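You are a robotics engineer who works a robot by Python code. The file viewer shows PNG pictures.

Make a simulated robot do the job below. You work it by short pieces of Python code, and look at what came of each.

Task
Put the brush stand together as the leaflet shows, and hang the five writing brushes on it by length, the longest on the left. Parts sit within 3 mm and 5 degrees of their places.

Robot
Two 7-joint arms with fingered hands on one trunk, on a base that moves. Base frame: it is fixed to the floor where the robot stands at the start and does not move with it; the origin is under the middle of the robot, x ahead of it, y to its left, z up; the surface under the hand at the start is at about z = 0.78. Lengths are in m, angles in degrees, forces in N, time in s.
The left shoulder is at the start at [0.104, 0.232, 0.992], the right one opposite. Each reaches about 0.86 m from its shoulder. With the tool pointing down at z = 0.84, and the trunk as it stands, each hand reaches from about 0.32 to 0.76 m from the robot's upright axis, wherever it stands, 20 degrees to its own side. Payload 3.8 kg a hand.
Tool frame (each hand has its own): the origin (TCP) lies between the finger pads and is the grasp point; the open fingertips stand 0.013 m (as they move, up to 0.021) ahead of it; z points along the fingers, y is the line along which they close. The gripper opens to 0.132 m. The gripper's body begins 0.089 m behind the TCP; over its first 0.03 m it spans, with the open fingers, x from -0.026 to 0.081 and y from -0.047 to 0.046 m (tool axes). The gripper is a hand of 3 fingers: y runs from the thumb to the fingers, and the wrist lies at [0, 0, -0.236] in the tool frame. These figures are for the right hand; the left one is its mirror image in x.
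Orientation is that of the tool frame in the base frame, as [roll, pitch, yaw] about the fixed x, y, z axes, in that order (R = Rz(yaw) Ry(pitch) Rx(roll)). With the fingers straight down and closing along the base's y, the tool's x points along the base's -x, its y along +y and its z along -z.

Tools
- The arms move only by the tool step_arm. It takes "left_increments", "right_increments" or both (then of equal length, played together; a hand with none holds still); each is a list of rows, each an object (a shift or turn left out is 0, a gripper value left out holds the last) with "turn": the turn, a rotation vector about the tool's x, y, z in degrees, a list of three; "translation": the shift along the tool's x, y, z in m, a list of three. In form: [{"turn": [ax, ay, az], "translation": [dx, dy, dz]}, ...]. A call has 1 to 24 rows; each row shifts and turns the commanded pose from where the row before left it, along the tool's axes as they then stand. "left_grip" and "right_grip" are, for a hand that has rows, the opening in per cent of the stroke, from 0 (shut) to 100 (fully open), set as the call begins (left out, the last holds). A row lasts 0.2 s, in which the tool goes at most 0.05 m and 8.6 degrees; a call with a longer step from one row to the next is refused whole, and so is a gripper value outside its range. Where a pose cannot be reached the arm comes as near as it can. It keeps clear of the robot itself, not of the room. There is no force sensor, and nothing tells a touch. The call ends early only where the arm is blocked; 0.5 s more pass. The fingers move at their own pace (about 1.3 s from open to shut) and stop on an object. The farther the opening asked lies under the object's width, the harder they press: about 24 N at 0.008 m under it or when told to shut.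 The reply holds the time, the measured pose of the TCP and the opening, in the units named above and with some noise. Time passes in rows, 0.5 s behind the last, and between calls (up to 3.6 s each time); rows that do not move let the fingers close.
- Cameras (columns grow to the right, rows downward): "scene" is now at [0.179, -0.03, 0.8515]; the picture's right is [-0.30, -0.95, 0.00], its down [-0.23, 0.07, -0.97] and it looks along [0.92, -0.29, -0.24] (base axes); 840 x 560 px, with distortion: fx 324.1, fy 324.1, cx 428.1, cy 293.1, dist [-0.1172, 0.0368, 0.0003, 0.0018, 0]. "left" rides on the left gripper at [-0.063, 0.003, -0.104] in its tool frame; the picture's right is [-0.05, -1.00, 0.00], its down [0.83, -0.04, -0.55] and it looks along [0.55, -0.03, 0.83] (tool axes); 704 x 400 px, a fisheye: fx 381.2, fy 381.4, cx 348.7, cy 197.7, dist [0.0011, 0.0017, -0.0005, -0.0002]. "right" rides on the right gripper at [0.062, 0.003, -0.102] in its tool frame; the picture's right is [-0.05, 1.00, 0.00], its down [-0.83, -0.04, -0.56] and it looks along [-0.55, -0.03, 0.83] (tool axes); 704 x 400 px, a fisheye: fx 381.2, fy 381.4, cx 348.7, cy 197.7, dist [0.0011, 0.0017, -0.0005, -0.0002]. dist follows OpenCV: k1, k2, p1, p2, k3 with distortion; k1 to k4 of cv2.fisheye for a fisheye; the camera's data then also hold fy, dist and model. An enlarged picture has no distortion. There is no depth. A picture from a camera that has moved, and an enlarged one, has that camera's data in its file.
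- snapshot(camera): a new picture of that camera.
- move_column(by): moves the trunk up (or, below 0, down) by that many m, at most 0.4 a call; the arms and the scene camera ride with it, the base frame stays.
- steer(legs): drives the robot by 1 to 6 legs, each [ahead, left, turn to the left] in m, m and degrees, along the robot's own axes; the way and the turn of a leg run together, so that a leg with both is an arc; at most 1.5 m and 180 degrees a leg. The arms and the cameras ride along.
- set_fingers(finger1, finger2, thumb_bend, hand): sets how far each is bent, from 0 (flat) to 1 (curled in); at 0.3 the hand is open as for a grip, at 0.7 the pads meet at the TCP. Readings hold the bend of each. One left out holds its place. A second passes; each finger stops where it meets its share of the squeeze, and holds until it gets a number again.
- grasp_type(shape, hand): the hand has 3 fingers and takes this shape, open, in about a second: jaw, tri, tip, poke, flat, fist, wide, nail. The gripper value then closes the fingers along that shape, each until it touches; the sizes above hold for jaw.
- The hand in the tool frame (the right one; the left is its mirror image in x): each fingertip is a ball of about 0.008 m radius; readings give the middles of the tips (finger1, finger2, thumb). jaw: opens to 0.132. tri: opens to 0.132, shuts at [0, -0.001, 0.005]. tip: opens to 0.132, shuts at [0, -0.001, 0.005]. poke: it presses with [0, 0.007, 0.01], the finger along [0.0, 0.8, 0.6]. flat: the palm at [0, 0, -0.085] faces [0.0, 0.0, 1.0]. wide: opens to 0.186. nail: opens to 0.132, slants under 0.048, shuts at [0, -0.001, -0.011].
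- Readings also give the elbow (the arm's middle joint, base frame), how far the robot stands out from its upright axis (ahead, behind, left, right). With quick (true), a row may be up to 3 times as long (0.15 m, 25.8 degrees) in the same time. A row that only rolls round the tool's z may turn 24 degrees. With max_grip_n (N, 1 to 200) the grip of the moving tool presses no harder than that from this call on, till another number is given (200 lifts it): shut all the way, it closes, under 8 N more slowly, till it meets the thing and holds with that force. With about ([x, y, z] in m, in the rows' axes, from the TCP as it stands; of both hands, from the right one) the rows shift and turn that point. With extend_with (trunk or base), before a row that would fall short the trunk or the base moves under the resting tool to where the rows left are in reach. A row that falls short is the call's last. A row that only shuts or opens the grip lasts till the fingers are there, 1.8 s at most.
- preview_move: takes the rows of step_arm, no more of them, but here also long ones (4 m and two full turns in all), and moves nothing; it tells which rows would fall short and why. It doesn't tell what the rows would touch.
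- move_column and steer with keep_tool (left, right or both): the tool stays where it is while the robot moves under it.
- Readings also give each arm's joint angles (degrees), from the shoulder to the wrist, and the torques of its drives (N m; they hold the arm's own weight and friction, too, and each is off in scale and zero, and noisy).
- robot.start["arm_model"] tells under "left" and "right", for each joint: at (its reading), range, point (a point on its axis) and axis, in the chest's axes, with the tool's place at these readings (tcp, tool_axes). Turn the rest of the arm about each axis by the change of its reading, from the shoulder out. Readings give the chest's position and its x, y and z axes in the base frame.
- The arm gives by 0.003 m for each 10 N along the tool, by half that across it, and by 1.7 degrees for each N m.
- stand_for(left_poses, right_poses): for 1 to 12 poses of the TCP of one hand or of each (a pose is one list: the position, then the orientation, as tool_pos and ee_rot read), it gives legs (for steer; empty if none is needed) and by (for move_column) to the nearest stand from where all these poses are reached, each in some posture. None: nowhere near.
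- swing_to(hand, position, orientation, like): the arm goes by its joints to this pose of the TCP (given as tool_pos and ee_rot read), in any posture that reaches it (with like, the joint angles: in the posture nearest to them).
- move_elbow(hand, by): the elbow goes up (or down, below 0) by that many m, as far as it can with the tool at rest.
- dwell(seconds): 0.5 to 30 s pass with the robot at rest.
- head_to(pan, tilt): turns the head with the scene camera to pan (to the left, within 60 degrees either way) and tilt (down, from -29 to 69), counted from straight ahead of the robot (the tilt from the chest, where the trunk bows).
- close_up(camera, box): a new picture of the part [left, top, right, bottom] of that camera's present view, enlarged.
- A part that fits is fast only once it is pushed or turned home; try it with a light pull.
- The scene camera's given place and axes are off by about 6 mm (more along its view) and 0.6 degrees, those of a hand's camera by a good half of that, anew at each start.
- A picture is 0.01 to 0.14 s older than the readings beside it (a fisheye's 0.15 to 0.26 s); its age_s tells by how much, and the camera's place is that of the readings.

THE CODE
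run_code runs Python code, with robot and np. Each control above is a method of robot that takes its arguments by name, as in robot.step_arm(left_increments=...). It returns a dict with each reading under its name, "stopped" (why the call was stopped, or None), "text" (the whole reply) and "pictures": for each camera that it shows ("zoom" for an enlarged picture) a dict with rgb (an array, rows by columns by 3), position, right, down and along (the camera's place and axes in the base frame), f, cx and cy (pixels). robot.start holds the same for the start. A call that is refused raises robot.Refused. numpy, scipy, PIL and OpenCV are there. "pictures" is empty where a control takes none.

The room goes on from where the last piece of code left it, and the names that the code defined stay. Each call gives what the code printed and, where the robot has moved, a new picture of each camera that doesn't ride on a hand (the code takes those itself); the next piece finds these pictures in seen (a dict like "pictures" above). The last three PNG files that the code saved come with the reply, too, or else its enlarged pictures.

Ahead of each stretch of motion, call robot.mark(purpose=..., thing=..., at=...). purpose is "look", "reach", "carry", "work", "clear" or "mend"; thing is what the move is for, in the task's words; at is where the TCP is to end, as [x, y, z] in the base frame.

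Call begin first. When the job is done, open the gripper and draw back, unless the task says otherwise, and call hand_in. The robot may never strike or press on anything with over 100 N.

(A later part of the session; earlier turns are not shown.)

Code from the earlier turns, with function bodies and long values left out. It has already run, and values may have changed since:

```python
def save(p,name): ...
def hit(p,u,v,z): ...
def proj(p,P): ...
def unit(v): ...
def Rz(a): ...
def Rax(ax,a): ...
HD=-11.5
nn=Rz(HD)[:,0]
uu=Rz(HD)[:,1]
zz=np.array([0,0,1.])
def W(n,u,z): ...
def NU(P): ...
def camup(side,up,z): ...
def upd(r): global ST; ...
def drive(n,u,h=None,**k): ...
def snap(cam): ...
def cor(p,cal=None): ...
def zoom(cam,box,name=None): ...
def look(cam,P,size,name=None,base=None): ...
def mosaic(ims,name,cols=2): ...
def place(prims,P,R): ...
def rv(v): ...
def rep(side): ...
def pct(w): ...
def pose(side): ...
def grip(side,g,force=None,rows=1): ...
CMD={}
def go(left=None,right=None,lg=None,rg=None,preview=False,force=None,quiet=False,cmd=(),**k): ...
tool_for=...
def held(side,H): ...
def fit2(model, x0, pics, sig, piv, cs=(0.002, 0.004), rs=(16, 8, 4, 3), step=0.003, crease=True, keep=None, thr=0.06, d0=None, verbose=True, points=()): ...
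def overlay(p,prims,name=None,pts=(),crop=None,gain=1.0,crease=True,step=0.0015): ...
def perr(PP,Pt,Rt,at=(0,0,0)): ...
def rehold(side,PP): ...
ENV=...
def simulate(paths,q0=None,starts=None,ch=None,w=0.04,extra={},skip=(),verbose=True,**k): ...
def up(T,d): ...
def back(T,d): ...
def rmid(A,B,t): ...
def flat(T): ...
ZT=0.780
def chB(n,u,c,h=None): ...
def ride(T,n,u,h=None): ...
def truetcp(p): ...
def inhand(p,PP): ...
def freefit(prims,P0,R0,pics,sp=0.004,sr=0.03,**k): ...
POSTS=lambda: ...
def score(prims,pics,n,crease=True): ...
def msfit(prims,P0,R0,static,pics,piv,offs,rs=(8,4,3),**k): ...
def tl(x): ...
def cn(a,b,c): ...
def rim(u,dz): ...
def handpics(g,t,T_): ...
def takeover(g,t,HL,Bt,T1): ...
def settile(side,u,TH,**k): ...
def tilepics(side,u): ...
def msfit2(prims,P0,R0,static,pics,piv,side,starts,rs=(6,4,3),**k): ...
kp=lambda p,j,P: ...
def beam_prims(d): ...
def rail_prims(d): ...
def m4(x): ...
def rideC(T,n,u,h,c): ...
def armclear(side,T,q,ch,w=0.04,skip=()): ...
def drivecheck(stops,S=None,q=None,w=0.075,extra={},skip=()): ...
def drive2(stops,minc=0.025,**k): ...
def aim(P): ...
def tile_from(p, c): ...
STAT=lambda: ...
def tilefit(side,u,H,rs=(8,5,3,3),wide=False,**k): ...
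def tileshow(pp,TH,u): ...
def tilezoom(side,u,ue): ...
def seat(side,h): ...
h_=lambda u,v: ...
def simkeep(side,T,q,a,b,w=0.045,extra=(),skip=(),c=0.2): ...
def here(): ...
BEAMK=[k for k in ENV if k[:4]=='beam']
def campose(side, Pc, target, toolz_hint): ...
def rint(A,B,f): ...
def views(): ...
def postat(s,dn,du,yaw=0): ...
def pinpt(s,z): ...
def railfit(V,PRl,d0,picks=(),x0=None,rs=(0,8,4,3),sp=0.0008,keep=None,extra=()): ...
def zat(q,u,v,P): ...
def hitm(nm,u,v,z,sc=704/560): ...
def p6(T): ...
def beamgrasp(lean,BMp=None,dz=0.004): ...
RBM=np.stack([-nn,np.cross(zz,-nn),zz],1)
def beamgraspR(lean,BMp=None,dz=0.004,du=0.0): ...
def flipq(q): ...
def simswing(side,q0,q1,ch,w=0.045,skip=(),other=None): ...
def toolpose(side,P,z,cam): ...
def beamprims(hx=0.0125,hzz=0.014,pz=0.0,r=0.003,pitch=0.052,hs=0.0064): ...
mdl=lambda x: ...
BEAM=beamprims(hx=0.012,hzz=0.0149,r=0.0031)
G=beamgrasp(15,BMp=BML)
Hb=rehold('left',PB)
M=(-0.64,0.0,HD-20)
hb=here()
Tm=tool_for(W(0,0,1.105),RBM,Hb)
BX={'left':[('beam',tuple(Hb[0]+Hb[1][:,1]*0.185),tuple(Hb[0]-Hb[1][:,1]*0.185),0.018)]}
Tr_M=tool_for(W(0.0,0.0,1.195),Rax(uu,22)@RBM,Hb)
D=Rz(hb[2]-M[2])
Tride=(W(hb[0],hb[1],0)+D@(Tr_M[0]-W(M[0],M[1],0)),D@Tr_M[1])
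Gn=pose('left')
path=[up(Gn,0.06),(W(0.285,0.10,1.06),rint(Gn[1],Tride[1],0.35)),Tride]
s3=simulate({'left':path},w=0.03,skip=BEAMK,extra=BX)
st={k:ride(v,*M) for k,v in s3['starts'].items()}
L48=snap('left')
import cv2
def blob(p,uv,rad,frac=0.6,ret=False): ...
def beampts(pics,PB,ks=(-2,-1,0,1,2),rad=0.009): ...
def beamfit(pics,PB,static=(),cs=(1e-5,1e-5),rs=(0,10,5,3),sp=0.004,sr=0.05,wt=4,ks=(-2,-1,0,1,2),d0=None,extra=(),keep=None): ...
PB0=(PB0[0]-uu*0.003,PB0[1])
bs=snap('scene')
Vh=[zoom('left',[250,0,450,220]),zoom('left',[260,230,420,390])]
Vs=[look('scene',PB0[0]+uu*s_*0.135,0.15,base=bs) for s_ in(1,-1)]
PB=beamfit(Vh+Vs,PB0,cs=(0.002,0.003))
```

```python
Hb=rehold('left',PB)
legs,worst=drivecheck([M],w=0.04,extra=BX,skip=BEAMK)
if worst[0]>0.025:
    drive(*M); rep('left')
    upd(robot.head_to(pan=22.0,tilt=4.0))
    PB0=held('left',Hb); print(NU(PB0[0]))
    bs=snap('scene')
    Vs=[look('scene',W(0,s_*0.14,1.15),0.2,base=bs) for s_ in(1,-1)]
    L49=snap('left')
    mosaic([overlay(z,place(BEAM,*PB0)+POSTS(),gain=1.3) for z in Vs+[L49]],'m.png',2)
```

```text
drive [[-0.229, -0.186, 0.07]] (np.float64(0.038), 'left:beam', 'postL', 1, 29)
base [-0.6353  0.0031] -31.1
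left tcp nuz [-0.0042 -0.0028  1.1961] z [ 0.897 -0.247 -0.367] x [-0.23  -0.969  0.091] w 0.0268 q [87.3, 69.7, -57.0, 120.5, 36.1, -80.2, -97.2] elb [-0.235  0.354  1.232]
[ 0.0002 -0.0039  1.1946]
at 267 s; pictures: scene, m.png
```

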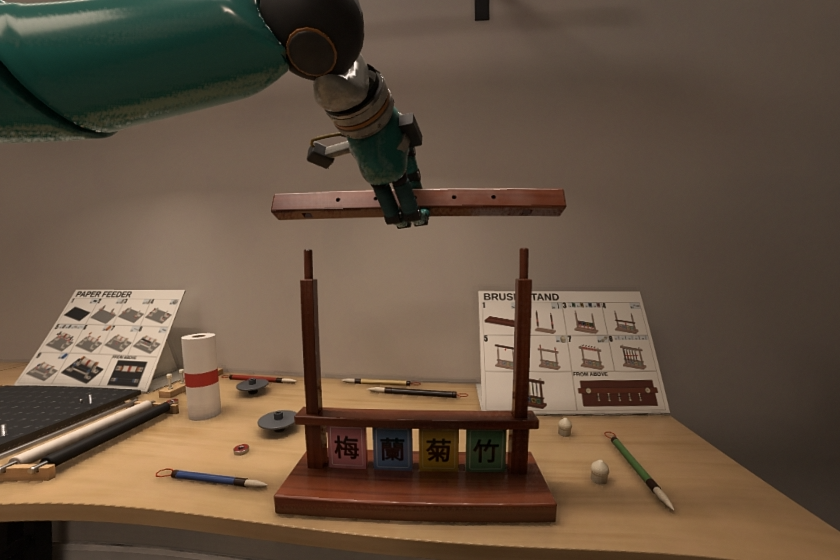

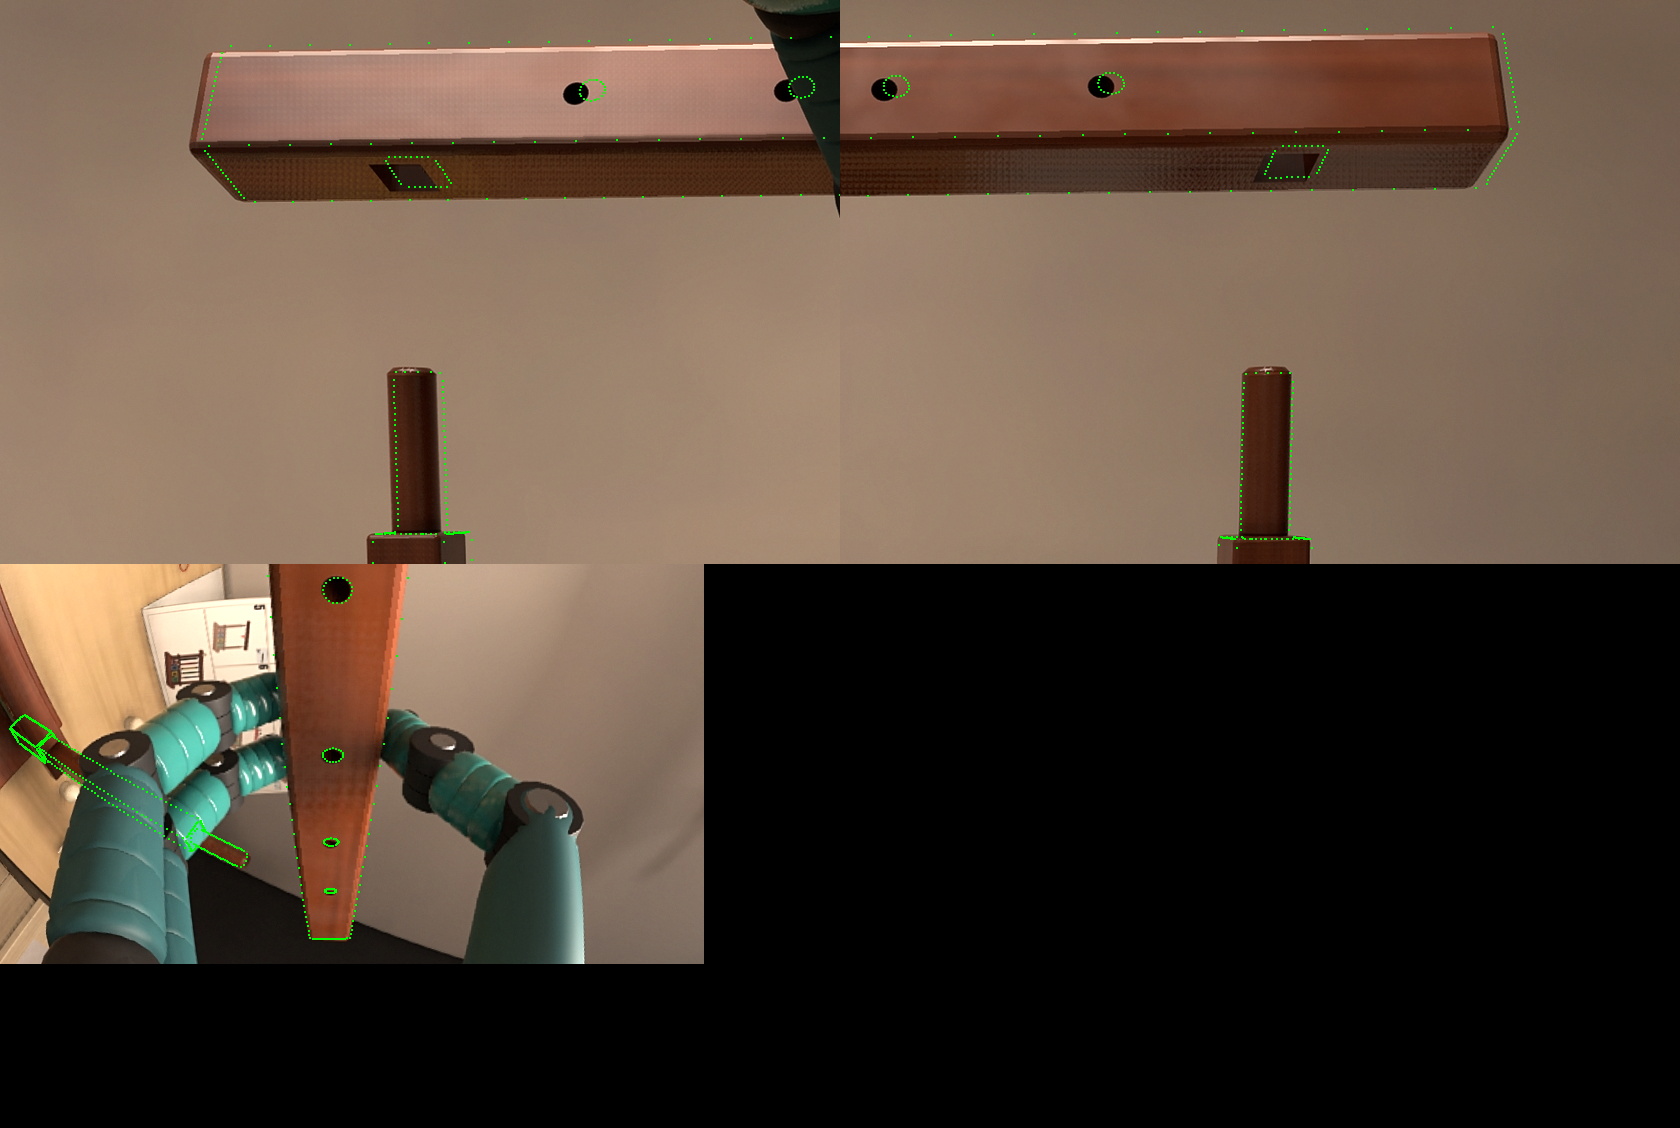

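```python
Hb_nom=(G[1].T@np.zeros(3),pose('left')[1].T@held('left',Hb)[1])
PBm=held('left',Hb)
# take out the false 3.3 deg roll about the beam's own axis, keeping the peg-hole line where it was seen
ax=PBm[1][:,1]; Rfix=Rax(uu,-3.4)@PBm[1]; Pfix=PBm[0]+PBm[1][:,0]*0.012-Rfix[:,0]*0.012
Hb=rehold('left',(Pfix,Rfix)); print(Hb[0]); perr((Pfix,Rfix),W(0,0,1.195),Rax(uu,22)@RBM)
T1=tool_for(W(0,-0.0025,1.175),Rax(uu,3)@RBM,Hb); T2_=tool_for(W(0,-0.0025,1.154),RBM,Hb)
e=go(left=[T1,T2_],v=0.02,w=5)
def bviews():
    bs=snap('scene'); bl=snap('left')
    return [look('scene',W(0,s_*0.15,1.135),0.125,base=bs) for s_ in(1,-1)]+[look('left',W(0,-0.14,1.135),0.075,base=bl),zoom('left',[250,0,450,220])]
V=bviews(); PB0=held('left',Hb)
mosaic([overlay(z,place(BEAM,*PB0)+POSTS(),gain=1.3) for z in V[:3]],'m.png',2)
```

```text
[ 0.0002 -0.0014  0.0043]
part off (n,u,z) mm [ 0.52 -3.91  0.25] deg [-0.32 -0.02 -0.06]
left tcp nuz [-0.0029 -0.0011  1.1536] z [ 0.969 -0.247 -0.009] x [-0.247 -0.969 -0.008] w 0.0267 q [75.0, 66.8, -66.2, 125.9, -4.6, -80.7, -87.2] elb [-0.236  0.355  1.174]
   err mm [1.3 0.2 0.9] deg [ 0.13  0.13 -0.2 ] tq [14.16, 5.7, 7.65, 0.17, -1.64, -0.07, 0.01] t 268.7
at 269 s; pictures: scene, m.png
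```

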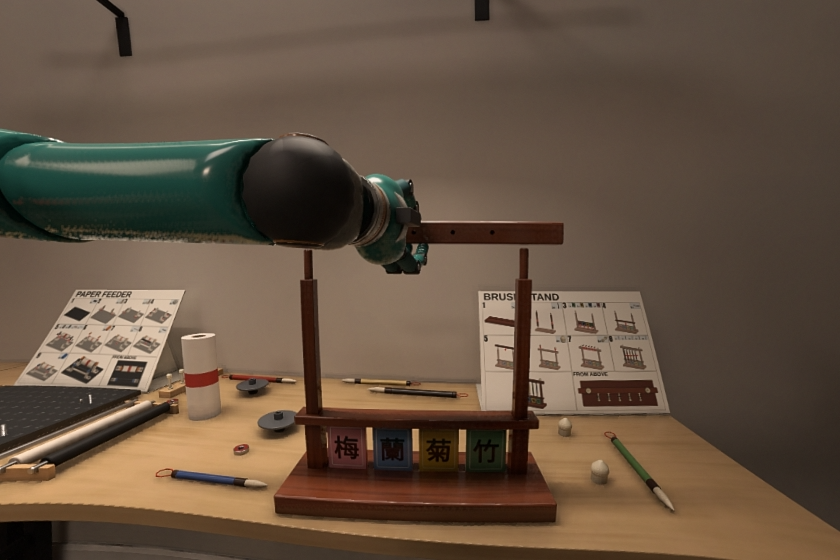

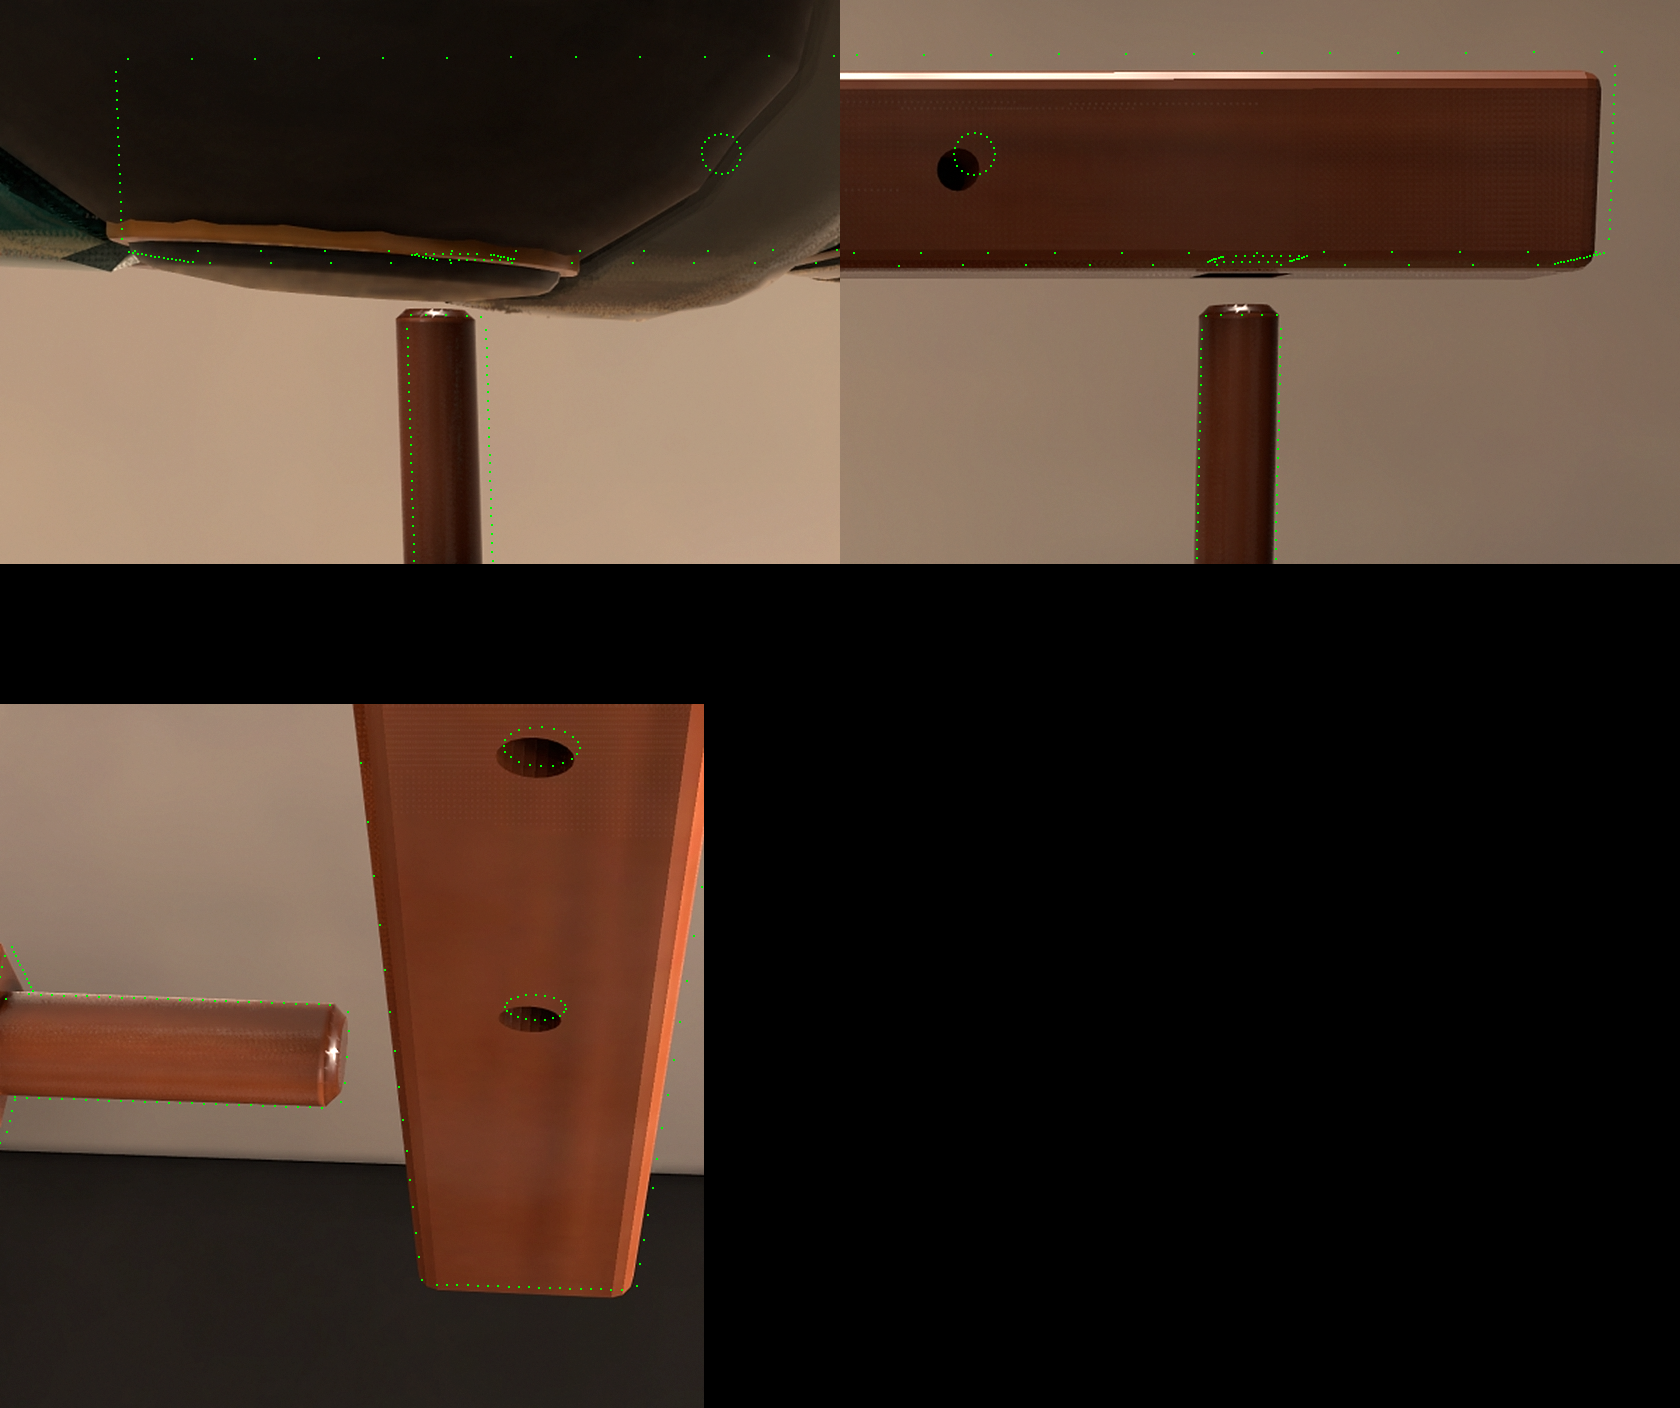

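```python
P0,R0=CMD['left']
e=go(left=[(P0+nn*0.0006-zz*0.003,Rz(0.15)@R0),(P0+nn*0.0006-zz*0.0095,Rz(0.15)@R0)],cmd=True,v=0.004)
V=bviews(); PB0=held('left',Hb)
mosaic([overlay(z,place(BEAM,*PB0)+POSTS(),gain=1.3) for z in V[:3]],'m.png',2)
```

```text
left tcp nuz [-0.0022 -0.0014  1.1433] z [ 0.969 -0.247 -0.012] x [-0.248 -0.969 -0.009] w 0.0267 q [74.0, 66.3, -66.8, 125.5, -6.0, -80.5, -86.6] elb [-0.234  0.353  1.169]
   err mm [ 1.4 -0.1  0.2] deg [ 0.22  0.28 -0.38] tq [14.05, 5.72, 7.47, 0.36, -1.63, -0.1, 0.02] t 269.8
at 270 s; pictures: scene, m.png
```

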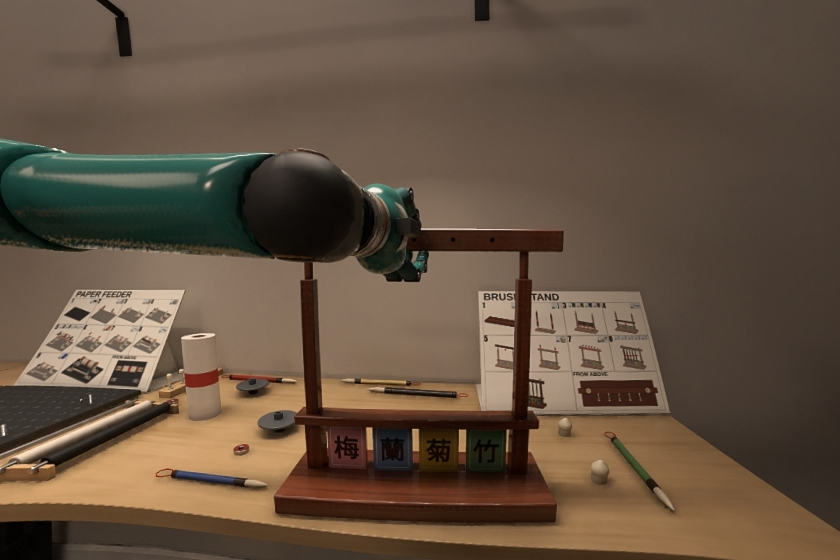

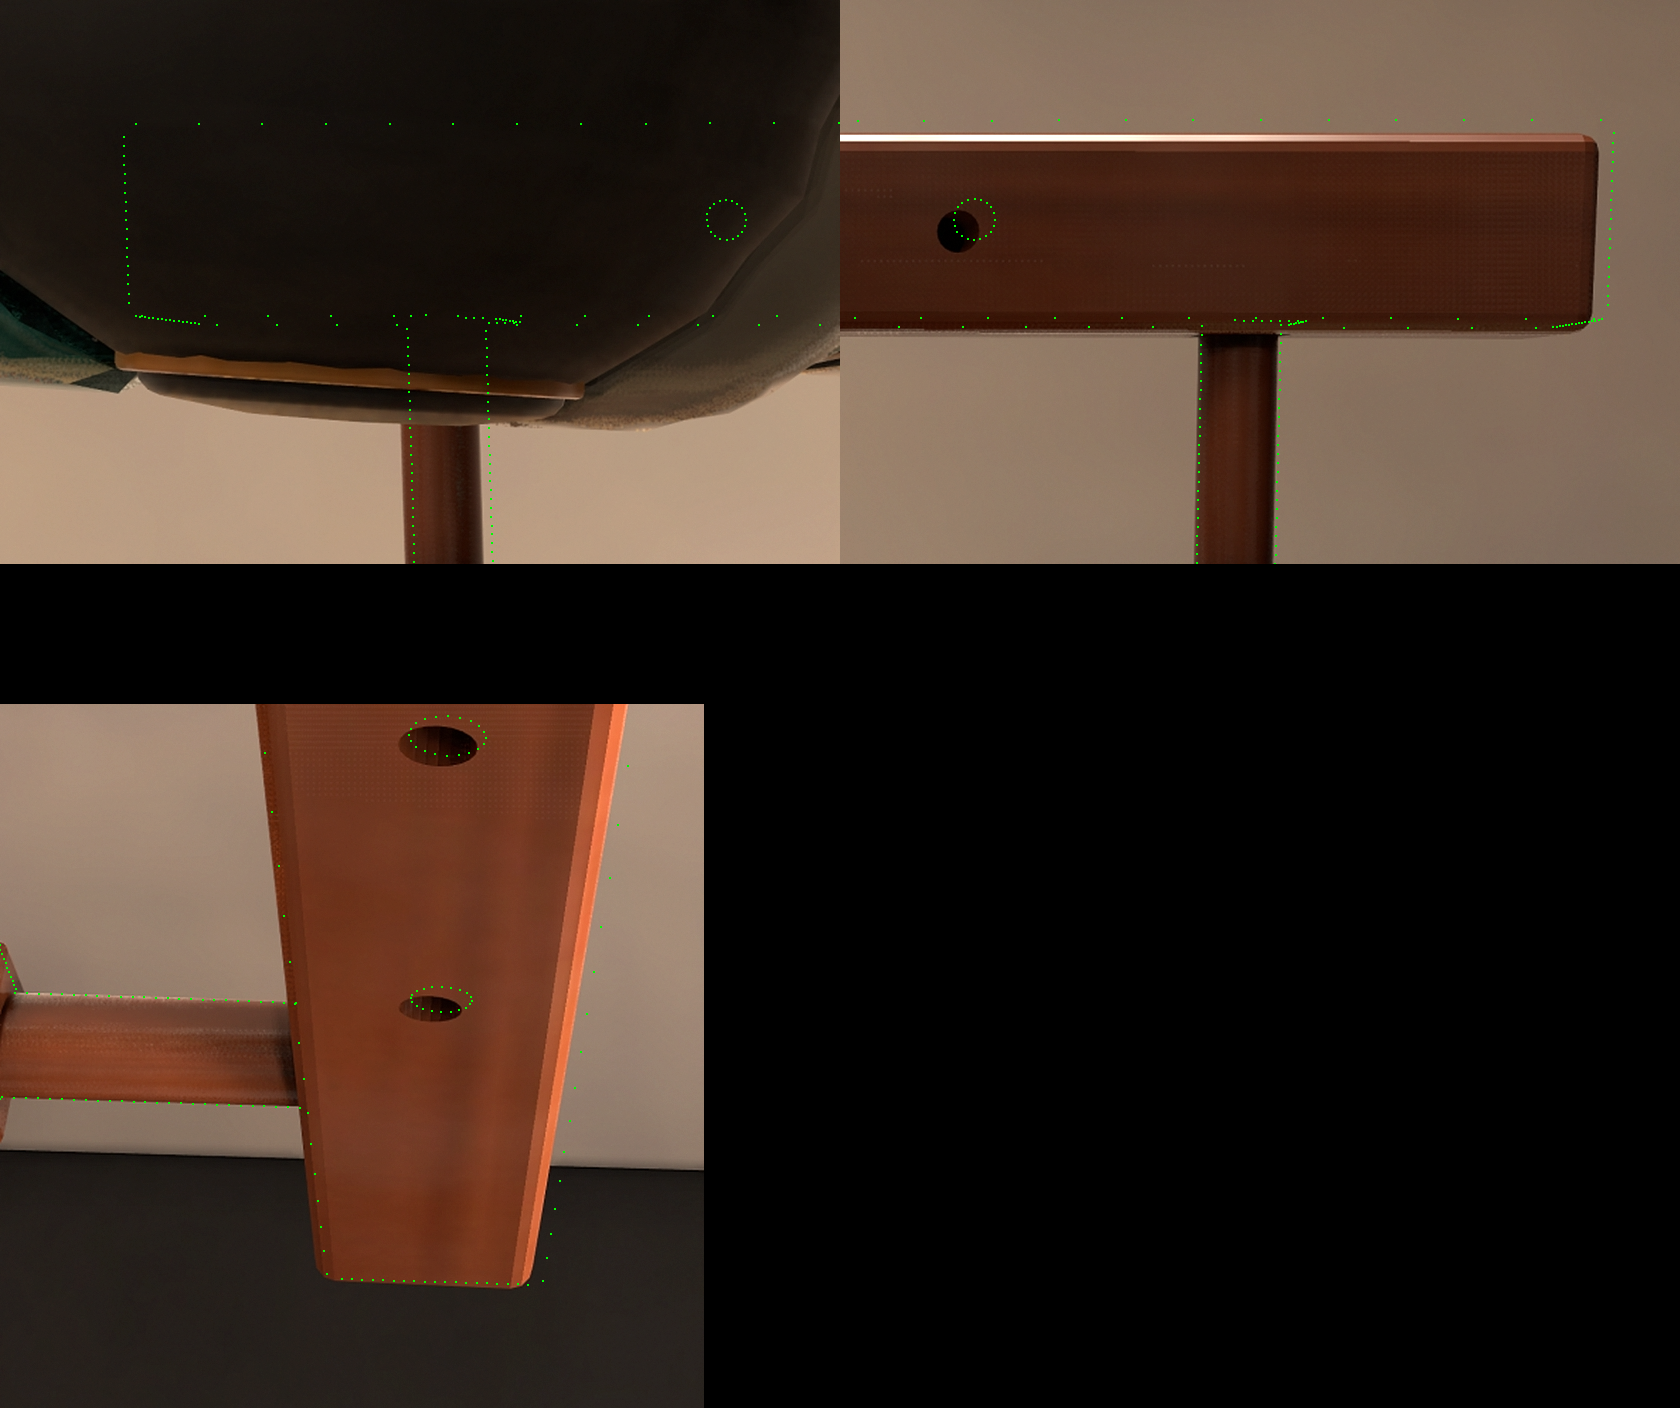

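```python
def handholes():
    p=zoom('left',[260,230,420,390]); PBx=held('left',Hb)
    return np.array([[u,v] for _,u,v,_l in beampts([p],PBx,ks=(1,2),rad=0.008)])
h0=handholes(); print(h0)
P0,R0=CMD['left']
e=go(left=[(P0-zz*0.012,R0)],cmd=True,v=0.006)
h1=handholes(); print(h1-h0)
if np.abs(h1-h0).max()<6:
    e=go(left=[(P0-zz*0.0375,R0)],cmd=True,v=0.008)
    print(handholes()-h0)
bs=snap('scene'); bl=snap('left')
V=[look('scene',W(0,s_*0.15,1.105),0.125,base=bs) for s_ in(1,-1)]+[look('left',W(0,-0.14,1.105),0.085,base=bl)]
PB0=held('left',Hb)
mosaic([overlay(z,POSTS(),gain=1.3) for z in V[:3]],'m.png',2)
```

```text
[[316.6738 197.3471]
 [312.3741 401.0009]]
left tcp nuz [-0.0025 -0.002   1.1315] z [ 0.969 -0.247 -0.011] x [-0.247 -0.969 -0.006] w 0.0267 q [72.7, 65.7, -67.5, 125.1, -8.0, -80.5, -85.7] elb [-0.238  0.356  1.16 ]
   err mm [ 1.1 -0.7  0.3] deg [ 0.07  0.25 -0.33] tq [14.02, 5.77, 7.59, 0.54, -1.6, -0.09, -0.01] t 270.9
[[1.9301 0.085 ]
 [2.9221 0.2177]]
left tcp nuz [-0.0044 -0.0007  1.107 ] z [ 0.969 -0.247 -0.01 ] x [-0.247 -0.969 -0.006] w 0.0267 q [70.0, 64.4, -69.0, 124.2, -12.1, -80.4, -84.0] elb [-0.238  0.352  1.146]
   err mm [-0.8  0.6  1.4] deg [ 0.    0.2  -0.37] tq [14.52, 6.17, 7.58, 0.86, -1.41, -0.06, -0.05] t 272.4
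[[ 5.3911 -0.4739]
 [ 7.9309 -0.4252]]
at 272 s; pictures: scene, m.png
```

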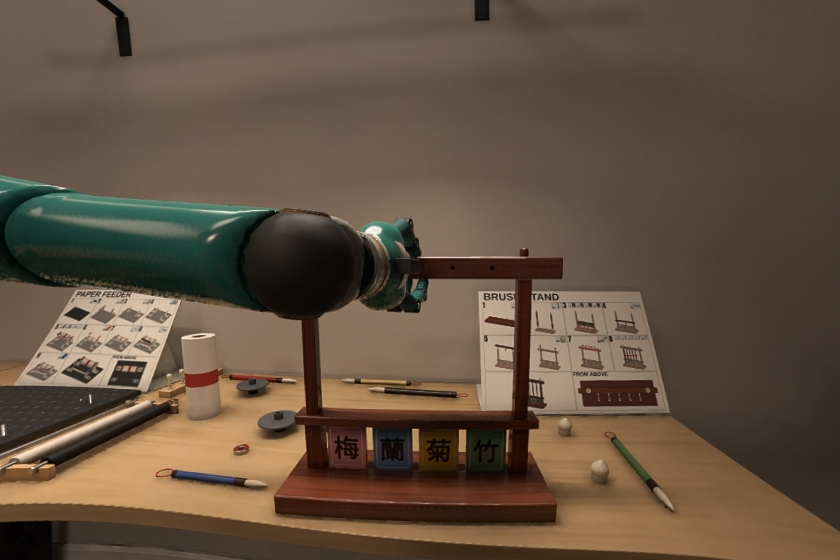

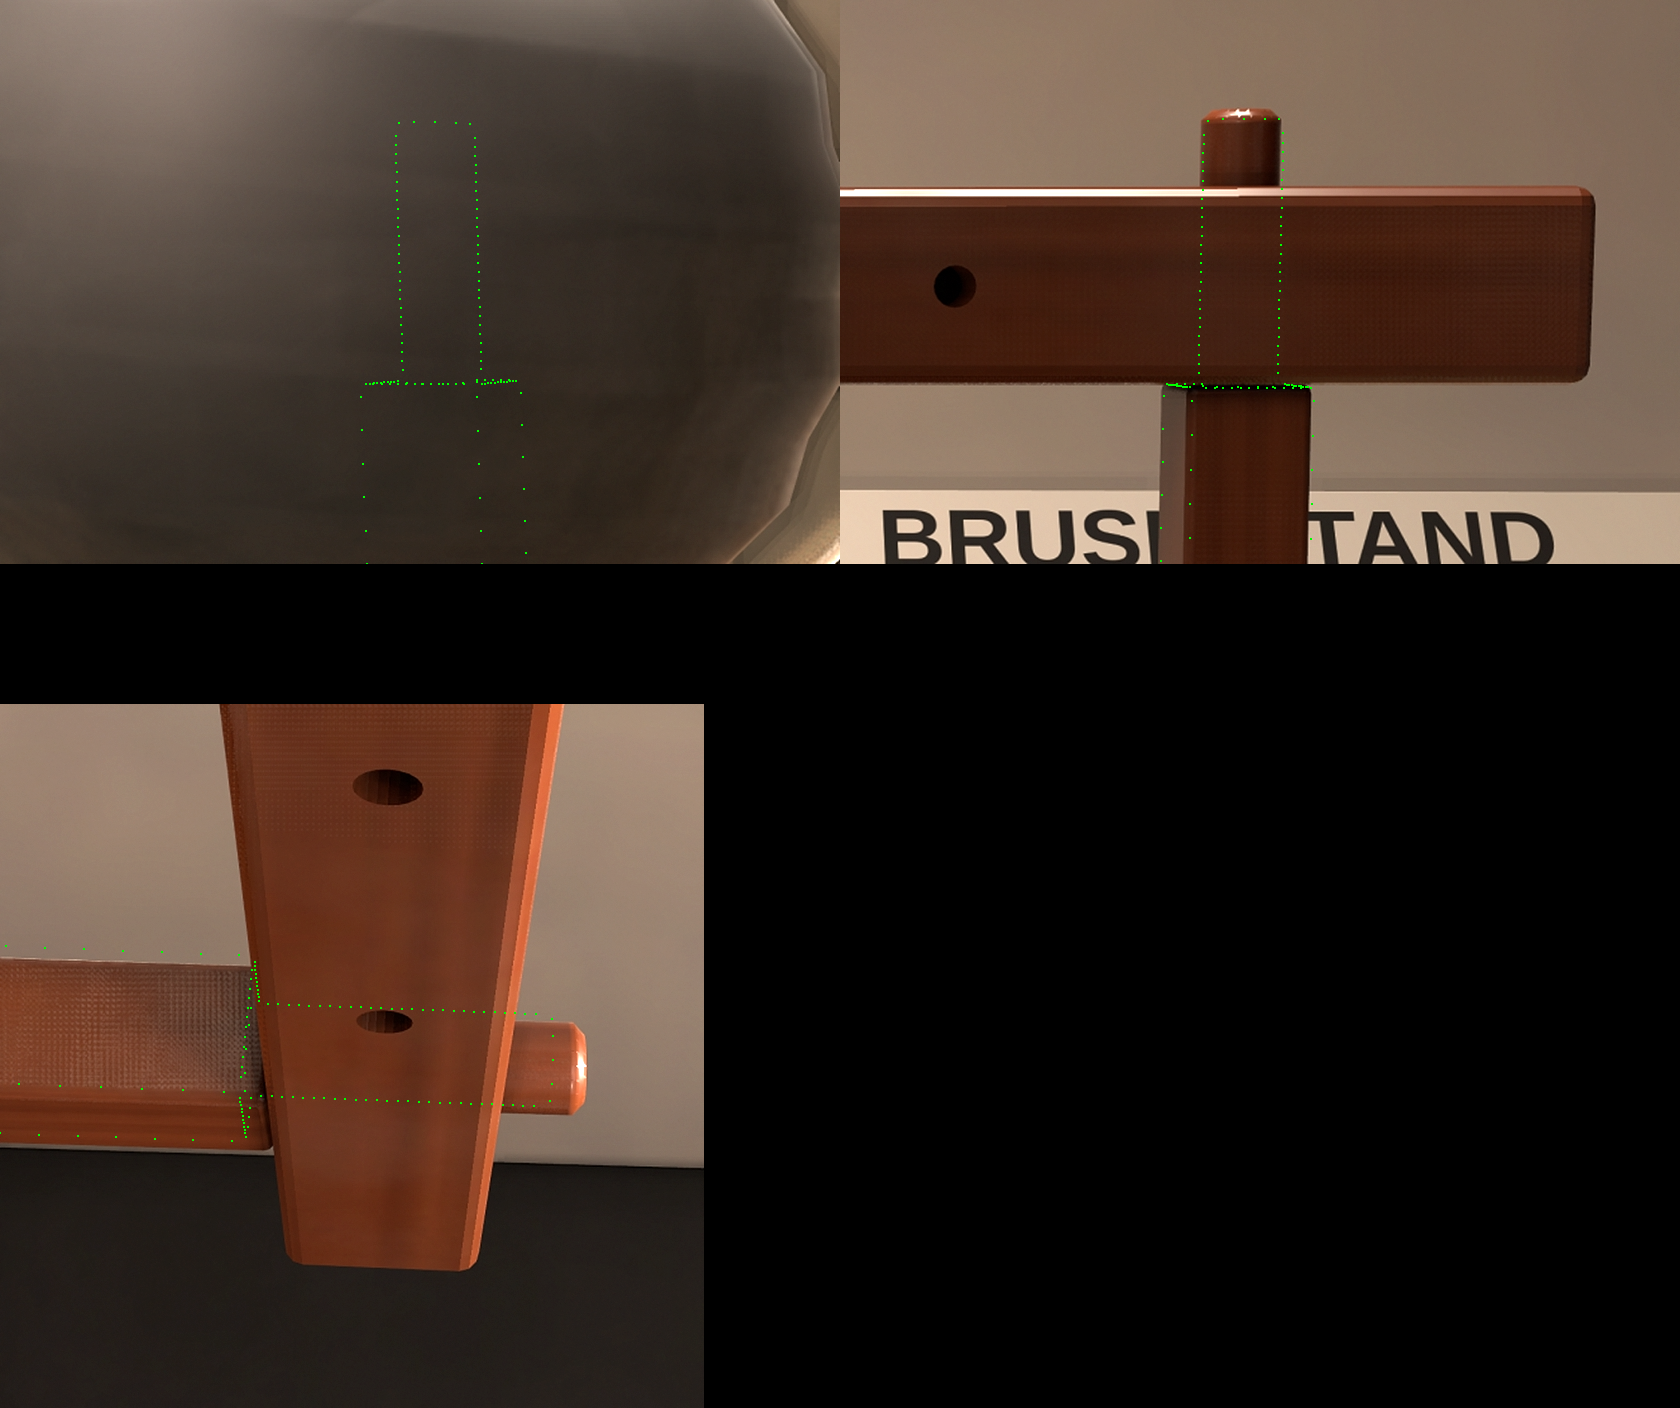

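```python
for k in BEAMK: ENV.pop(k,None)
ENV['tbeam']=(W(0,0.187,1.105),W(0,-0.187,1.105),0.017)
BEAMS=lambda: place(BEAM,W(0,0,1.105),RBM)
CAP0=[W(0.009,-0.280,ZT),W(0.152,-0.278,ZT)]
Zc=[look('scene',c+zz*0.016,0.09,base=bs) for c in CAP0]
Zg=[look('scene',W(0.13,-0.37,0.787),0.13,base=bs),look('scene',W(-0.04,-0.348,0.787),0.13,base=bs)]
cp_=[('cyl',(0,0,0.0125),np.eye(3),(0.0125,0.0125,0.0125))]
mosaic([overlay(z,place(cp_,c,np.eye(3)),gain=1.2) for z,c in zip(Zc,CAP0)]+[overlay(z,[],gain=1.2) for z in Zg],'m.png',2)
print([z['f'] for z in Zc],NU(bs['position']))
```

```text
[3718.0, 4503.9] [-0.4366 -0.0335  1.1016]
at 272 s; pictures: m.png
```

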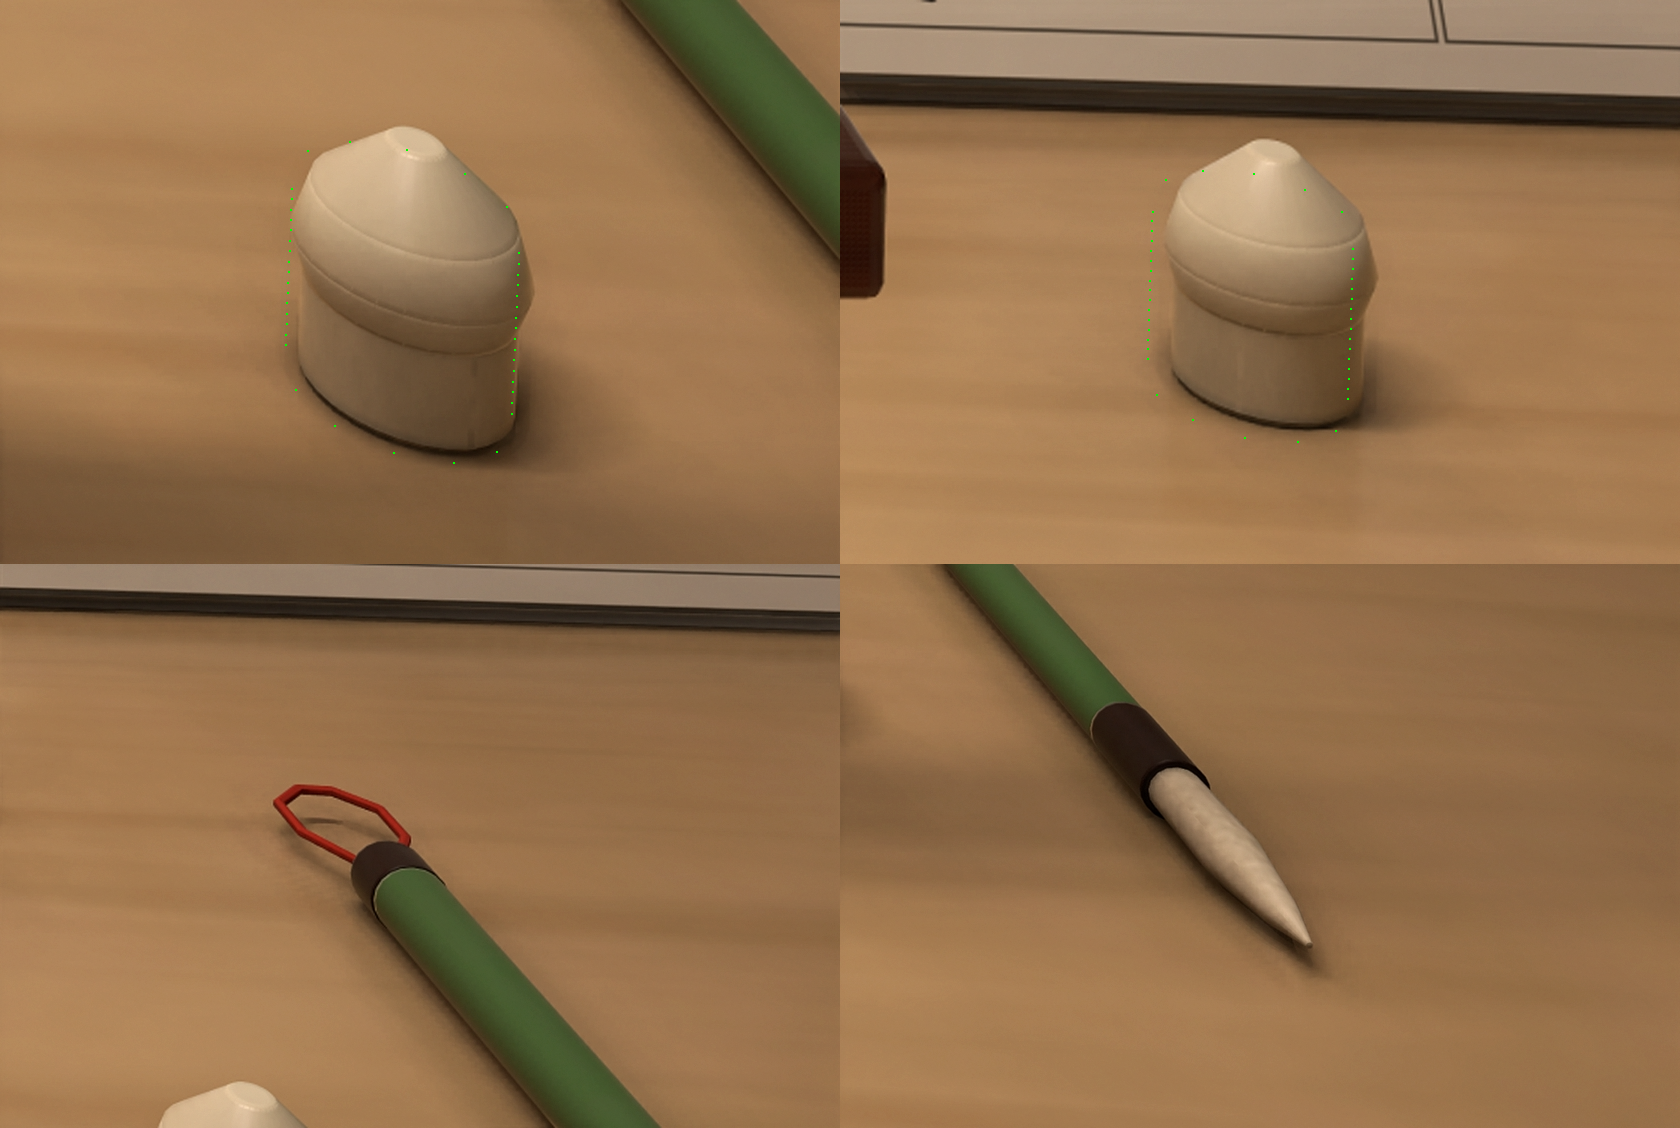

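```python
K=(-0.43,0.02,HD+5)
L0=pose('left'); R0_=pose('right')
Lr=(W(-0.13,0.27,1.13),camup('left',uu-0.5*nn,unit(0.5*nn-0.1*uu-0.85*zz)))
pathL=[back(L0,0.06),(W(-0.11,0.14,1.13),rint(L0[1],Lr[1],0.45)),Lr]
s=simulate({'left':pathL},w=0.045,skip=('tbeam',))
legs,worst=drivecheck([K],S={'left':Lr,'right':R0_},q=s['q'],w=0.045)
st={k:ride(v,*K) for k,v in s['starts'].items()}; chk=chB(K[0],K[1],0.2,K[2]); print({k:NU(v[0]).round(3) for k,v in st.items()})
def capgrasp(c): 
    R=camup('right',-0.8*nn+0.6*uu,-zz); return (c+zz*0.0155-R[:,1]*0.0019,R)
def capplace(s_,dz=0): 
    R=camup('right',uu,-zz); return (W(0,s_*0.15,1.1203+0.0155+dz)-R[:,1]*0.0019,R)
qq=s['q']
for c,s_ in zip(CAP0,(1,-1)):
    Gc=capgrasp(c); Tp=capplace(s_,0.03)
    pre=[up(Gc,0.12),Gc] if s_==1 else [up(st['right'],0.05),(W(0.07,-0.2,1.2),rint(st['right'][1],Gc[1],0.5)),(Gc[0]+zz*0.3-uu*0.01,Gc[1]),Gc]
    a=simulate({'right':pre},q0=qq,starts=st,ch=chk,w=0.04)
    b=simulate({'right':[up(Gc,0.05),(Gc[0]+zz*0.3-uu*0.015,Gc[1]),(W(c@nn*0+0.0,-0.22,1.195),rint(Gc[1],Tp[1],0.4)),up(Tp,0.02),Tp]},q0=a['q'],starts=a['starts'],ch=chk,w=0.025)
    qq=b['q']; st=b['starts']
```

```text
n 12 ikerr 0.0178 env (np.float64(0.071), 'left', 'thtip', 'postL', 5) self (np.float64(0.354), 'upper', 'upper', 1) margin {'left': (0, 4)} {'left': ([18.0, 84.0, 29.0, 125.0, 83.0, -103.0, -103.0], [-0.38, 0.5, 1.16])}
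drive [[0.203, 0.044, 25.07]] (np.float64(0.122), 'left:thtip', 'tbeam', 1, 0)
{'left': array([-0.085,  0.476,  1.13 ]), 'right': array([-0.164, -0.45 ,  1.109])}
n 12 ikerr 0.0 env (np.float64(0.031), 'right', 'fore1', 'tbeam', 8) self (np.float64(0.357), 'upper', 'upper', 0) margin {'right': (5, 2)} {'right': ([60.0, 76.0, -72.0, 106.0, 79.0, -68.0, -3.0], [-0.19, -0.47, 1.15])}
n 22 ikerr 0.0 env (np.float64(0.02), 'right', 'f2tip', 'postL', 21) self (np.float64(0.225), 'plate', 'cam', 21) margin {'right': (4, 6)} {'right': ([127.0, 22.0, -79.0, 64.0, 117.0, -98.0, 75.0], [-0.1, -0.13, 1.35])}
n 23 ikerr 0.0 env (np.float64(0.045), 'right', 'f1tip', 'postL', 0) self (np.float64(0.229), 'plate', 'cam', 0) margin {'right': (11, 6)} {'right': ([81.0, 57.0, -93.0, 65.0, 100.0, -64.0, -25.0], [-0.1, -0.38, 1.16])}
n 18 ikerr 0.0 env (np.float64(0.02), 'right', 'f1tip', 'postR', 17) self (np.float64(0.353), 'upper', 'upper', 17) margin {'right': (13, 6)} {'right': ([127.0, 73.0, -91.0, 103.0, 121.0, -94.0, 60.0], [-0.17, -0.39, 1.37])}
at 272 s; pictures: none, as the robot has not moved
```

```python
Lr=(W(-0.07,0.32,1.12),camup('left',uu-0.8*nn,unit(0.25*nn-0.0*uu-0.95*zz)))
pathL=[back(L0,0.045),(W(-0.065,0.10,1.11),rint(L0[1],Lr[1],0.45)),(W(-0.075,0.22,1.115),rint(L0[1],Lr[1],0.8)),Lr]
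s=simulate({'left':pathL},w=0.045)
s=simulate({'left':pathL[1:]},starts={'left':pathL[0]},w=0.045)
legs,worst=drivecheck([K],S={'left':Lr,'right':R0_},q=s['q'],w=0.045)
go(left=pathL,preview=True)
```

```text
n 14 ikerr 0.0001 env (np.float64(0.011), 'left', 'f1tip', 'tbeam', 0) self (np.float64(0.353), 'upper', 'upper', 2) margin {'left': (6, 4)} {'left': ([64.0, 104.0, -39.0, 100.0, 99.0, -91.0, -104.0], [-0.37, 0.48, 1.28])}
n 14 ikerr 0.0001 env (np.float64(0.025), 'left', 'thtip', 'postL', 6) self (np.float64(0.353), 'upper', 'upper', 2) margin {'left': (6, 4)} {'left': ([64.0, 104.0, -39.0, 100.0, 99.0, -91.0, -104.0], [-0.37, 0.48, 1.28])}
drive [[0.203, 0.044, 25.07]] (np.float64(0.114), 'left:f2tip', 'tbeam', 1, 0)
14 rows every row is in reach
left fingertips at the last pose, as now bent (base frame): [[0.25, 0.213, 1.108], [0.261, 0.192, 1.112], [0.291, 0.221, 1.12]]
at 272 s; pictures: scene
```

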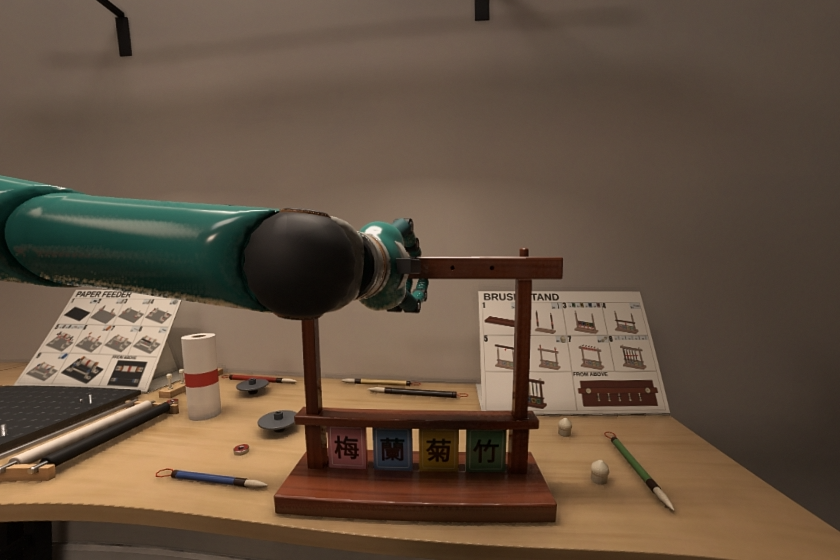

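```python
pathL=[back(L0,0.045),(W(-0.07,0.10,1.12),rint(L0[1],Lr[1],0.45)),(W(-0.085,0.22,1.125),rint(L0[1],Lr[1],0.8)),Lr]
s=simulate({'left':pathL[1:]},starts={'left':pathL[0]},w=0.045)
robot.mark(purpose='clear',thing='top beam',at=Lr[0].tolist())
grip('left',pct(0.045),force=200)
e=go(left=pathL)
S50=snap('scene')
V=[look('scene',W(0,s_*0.15,1.105),0.125,base=S50) for s_ in(1,-1)]
mosaic([overlay(z,POSTS()+BEAMS(),gain=1.3) for z in V],'m.png',2)
```

```text
n 14 ikerr 0.0001 env (np.float64(0.028), 'left', 'f1tip', 'tbeam', 0) self (np.float64(0.353), 'upper', 'upper', 1) margin {'left': (5, 4)} {'left': ([64.0, 104.0, -39.0, 100.0, 99.0, -91.0, -104.0], [-0.37, 0.48, 1.28])}
left width 0.0439 [[-0.0113, 0.0301, 0.0046], [0.0119, 0.0299, 0.0043], [0.0002, -0.0306, 0.0044]] [0.56, 0.57, 0.57]
left tcp nuz [-0.0723  0.3213  1.1186] z [ 0.259 -0.004 -0.966] x [ 0.593 -0.789  0.162] w 0.0444 q [62.1, 104.6, -36.7, 100.9, 99.1, -90.0, -103.3] elb [-0.373  0.486  1.277]
   err mm [-2.3  1.3 -1.4] deg [-0.28 -0.25  0.16] tq [7.48, 8.93, 6.16, -1.3, -0.21, 0.18, 0.04] t 276.8
at 277 s; pictures: scene, m.png
```

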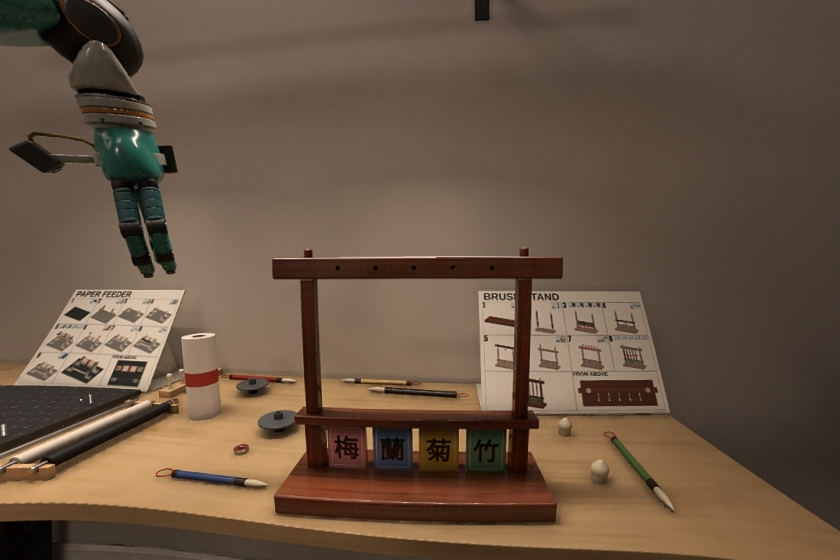

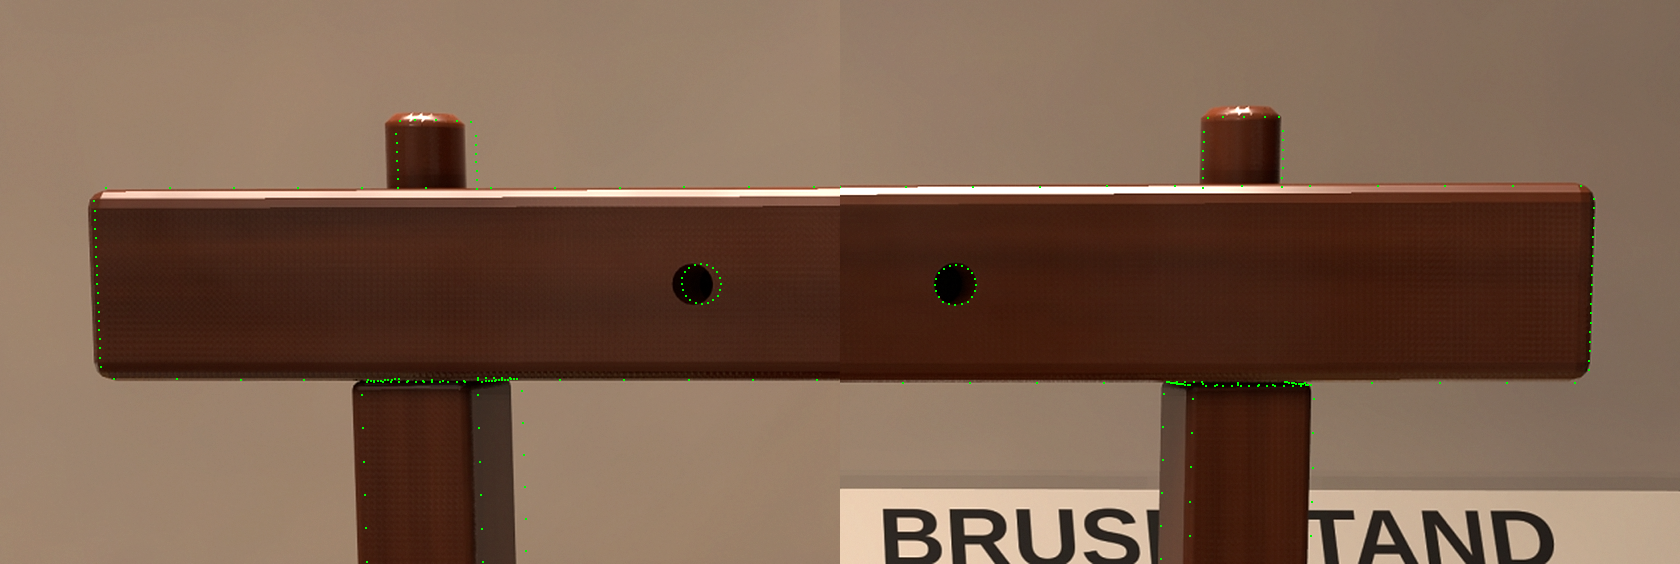

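```python
q=cor(Zc[0]); CAP0=[np.r_[hit(cor(Zc[0]),415,143,ZT+0.033)[:2],ZT],np.r_[hit(cor(Zc[1]),434,150,ZT+0.033)[:2],ZT]]; print([NU(c) for c in CAP0])
Gc=capgrasp(CAP0[0])
robot.mark(purpose='reach',thing='cap',at=Gc[0].tolist())
legs,worst=drivecheck([K],w=0.045)
if worst[0]>0.05:
    drive(*K); upd(robot.head_to(pan=-18.0,tilt=10.0))
    bs=snap('scene')
    Zc2=[look('scene',c+zz*0.016,0.09,base=bs) for c in CAP0]
    mosaic([overlay(z,[],pts=[c+zz*0.033],gain=1.2) for z,c in zip(Zc2,CAP0)],'m.png',2)
```

```text
[array([ 0.0091, -0.281 ,  0.78  ]), array([ 0.1544, -0.2815,  0.78  ])]
drive [[0.203, 0.044, 25.07]] (np.float64(0.116), 'left:f2tip', 'tbeam', 1, 0)
base [-0.4295  0.0169] -5.7
at 281 s; pictures: scene, m.png
```

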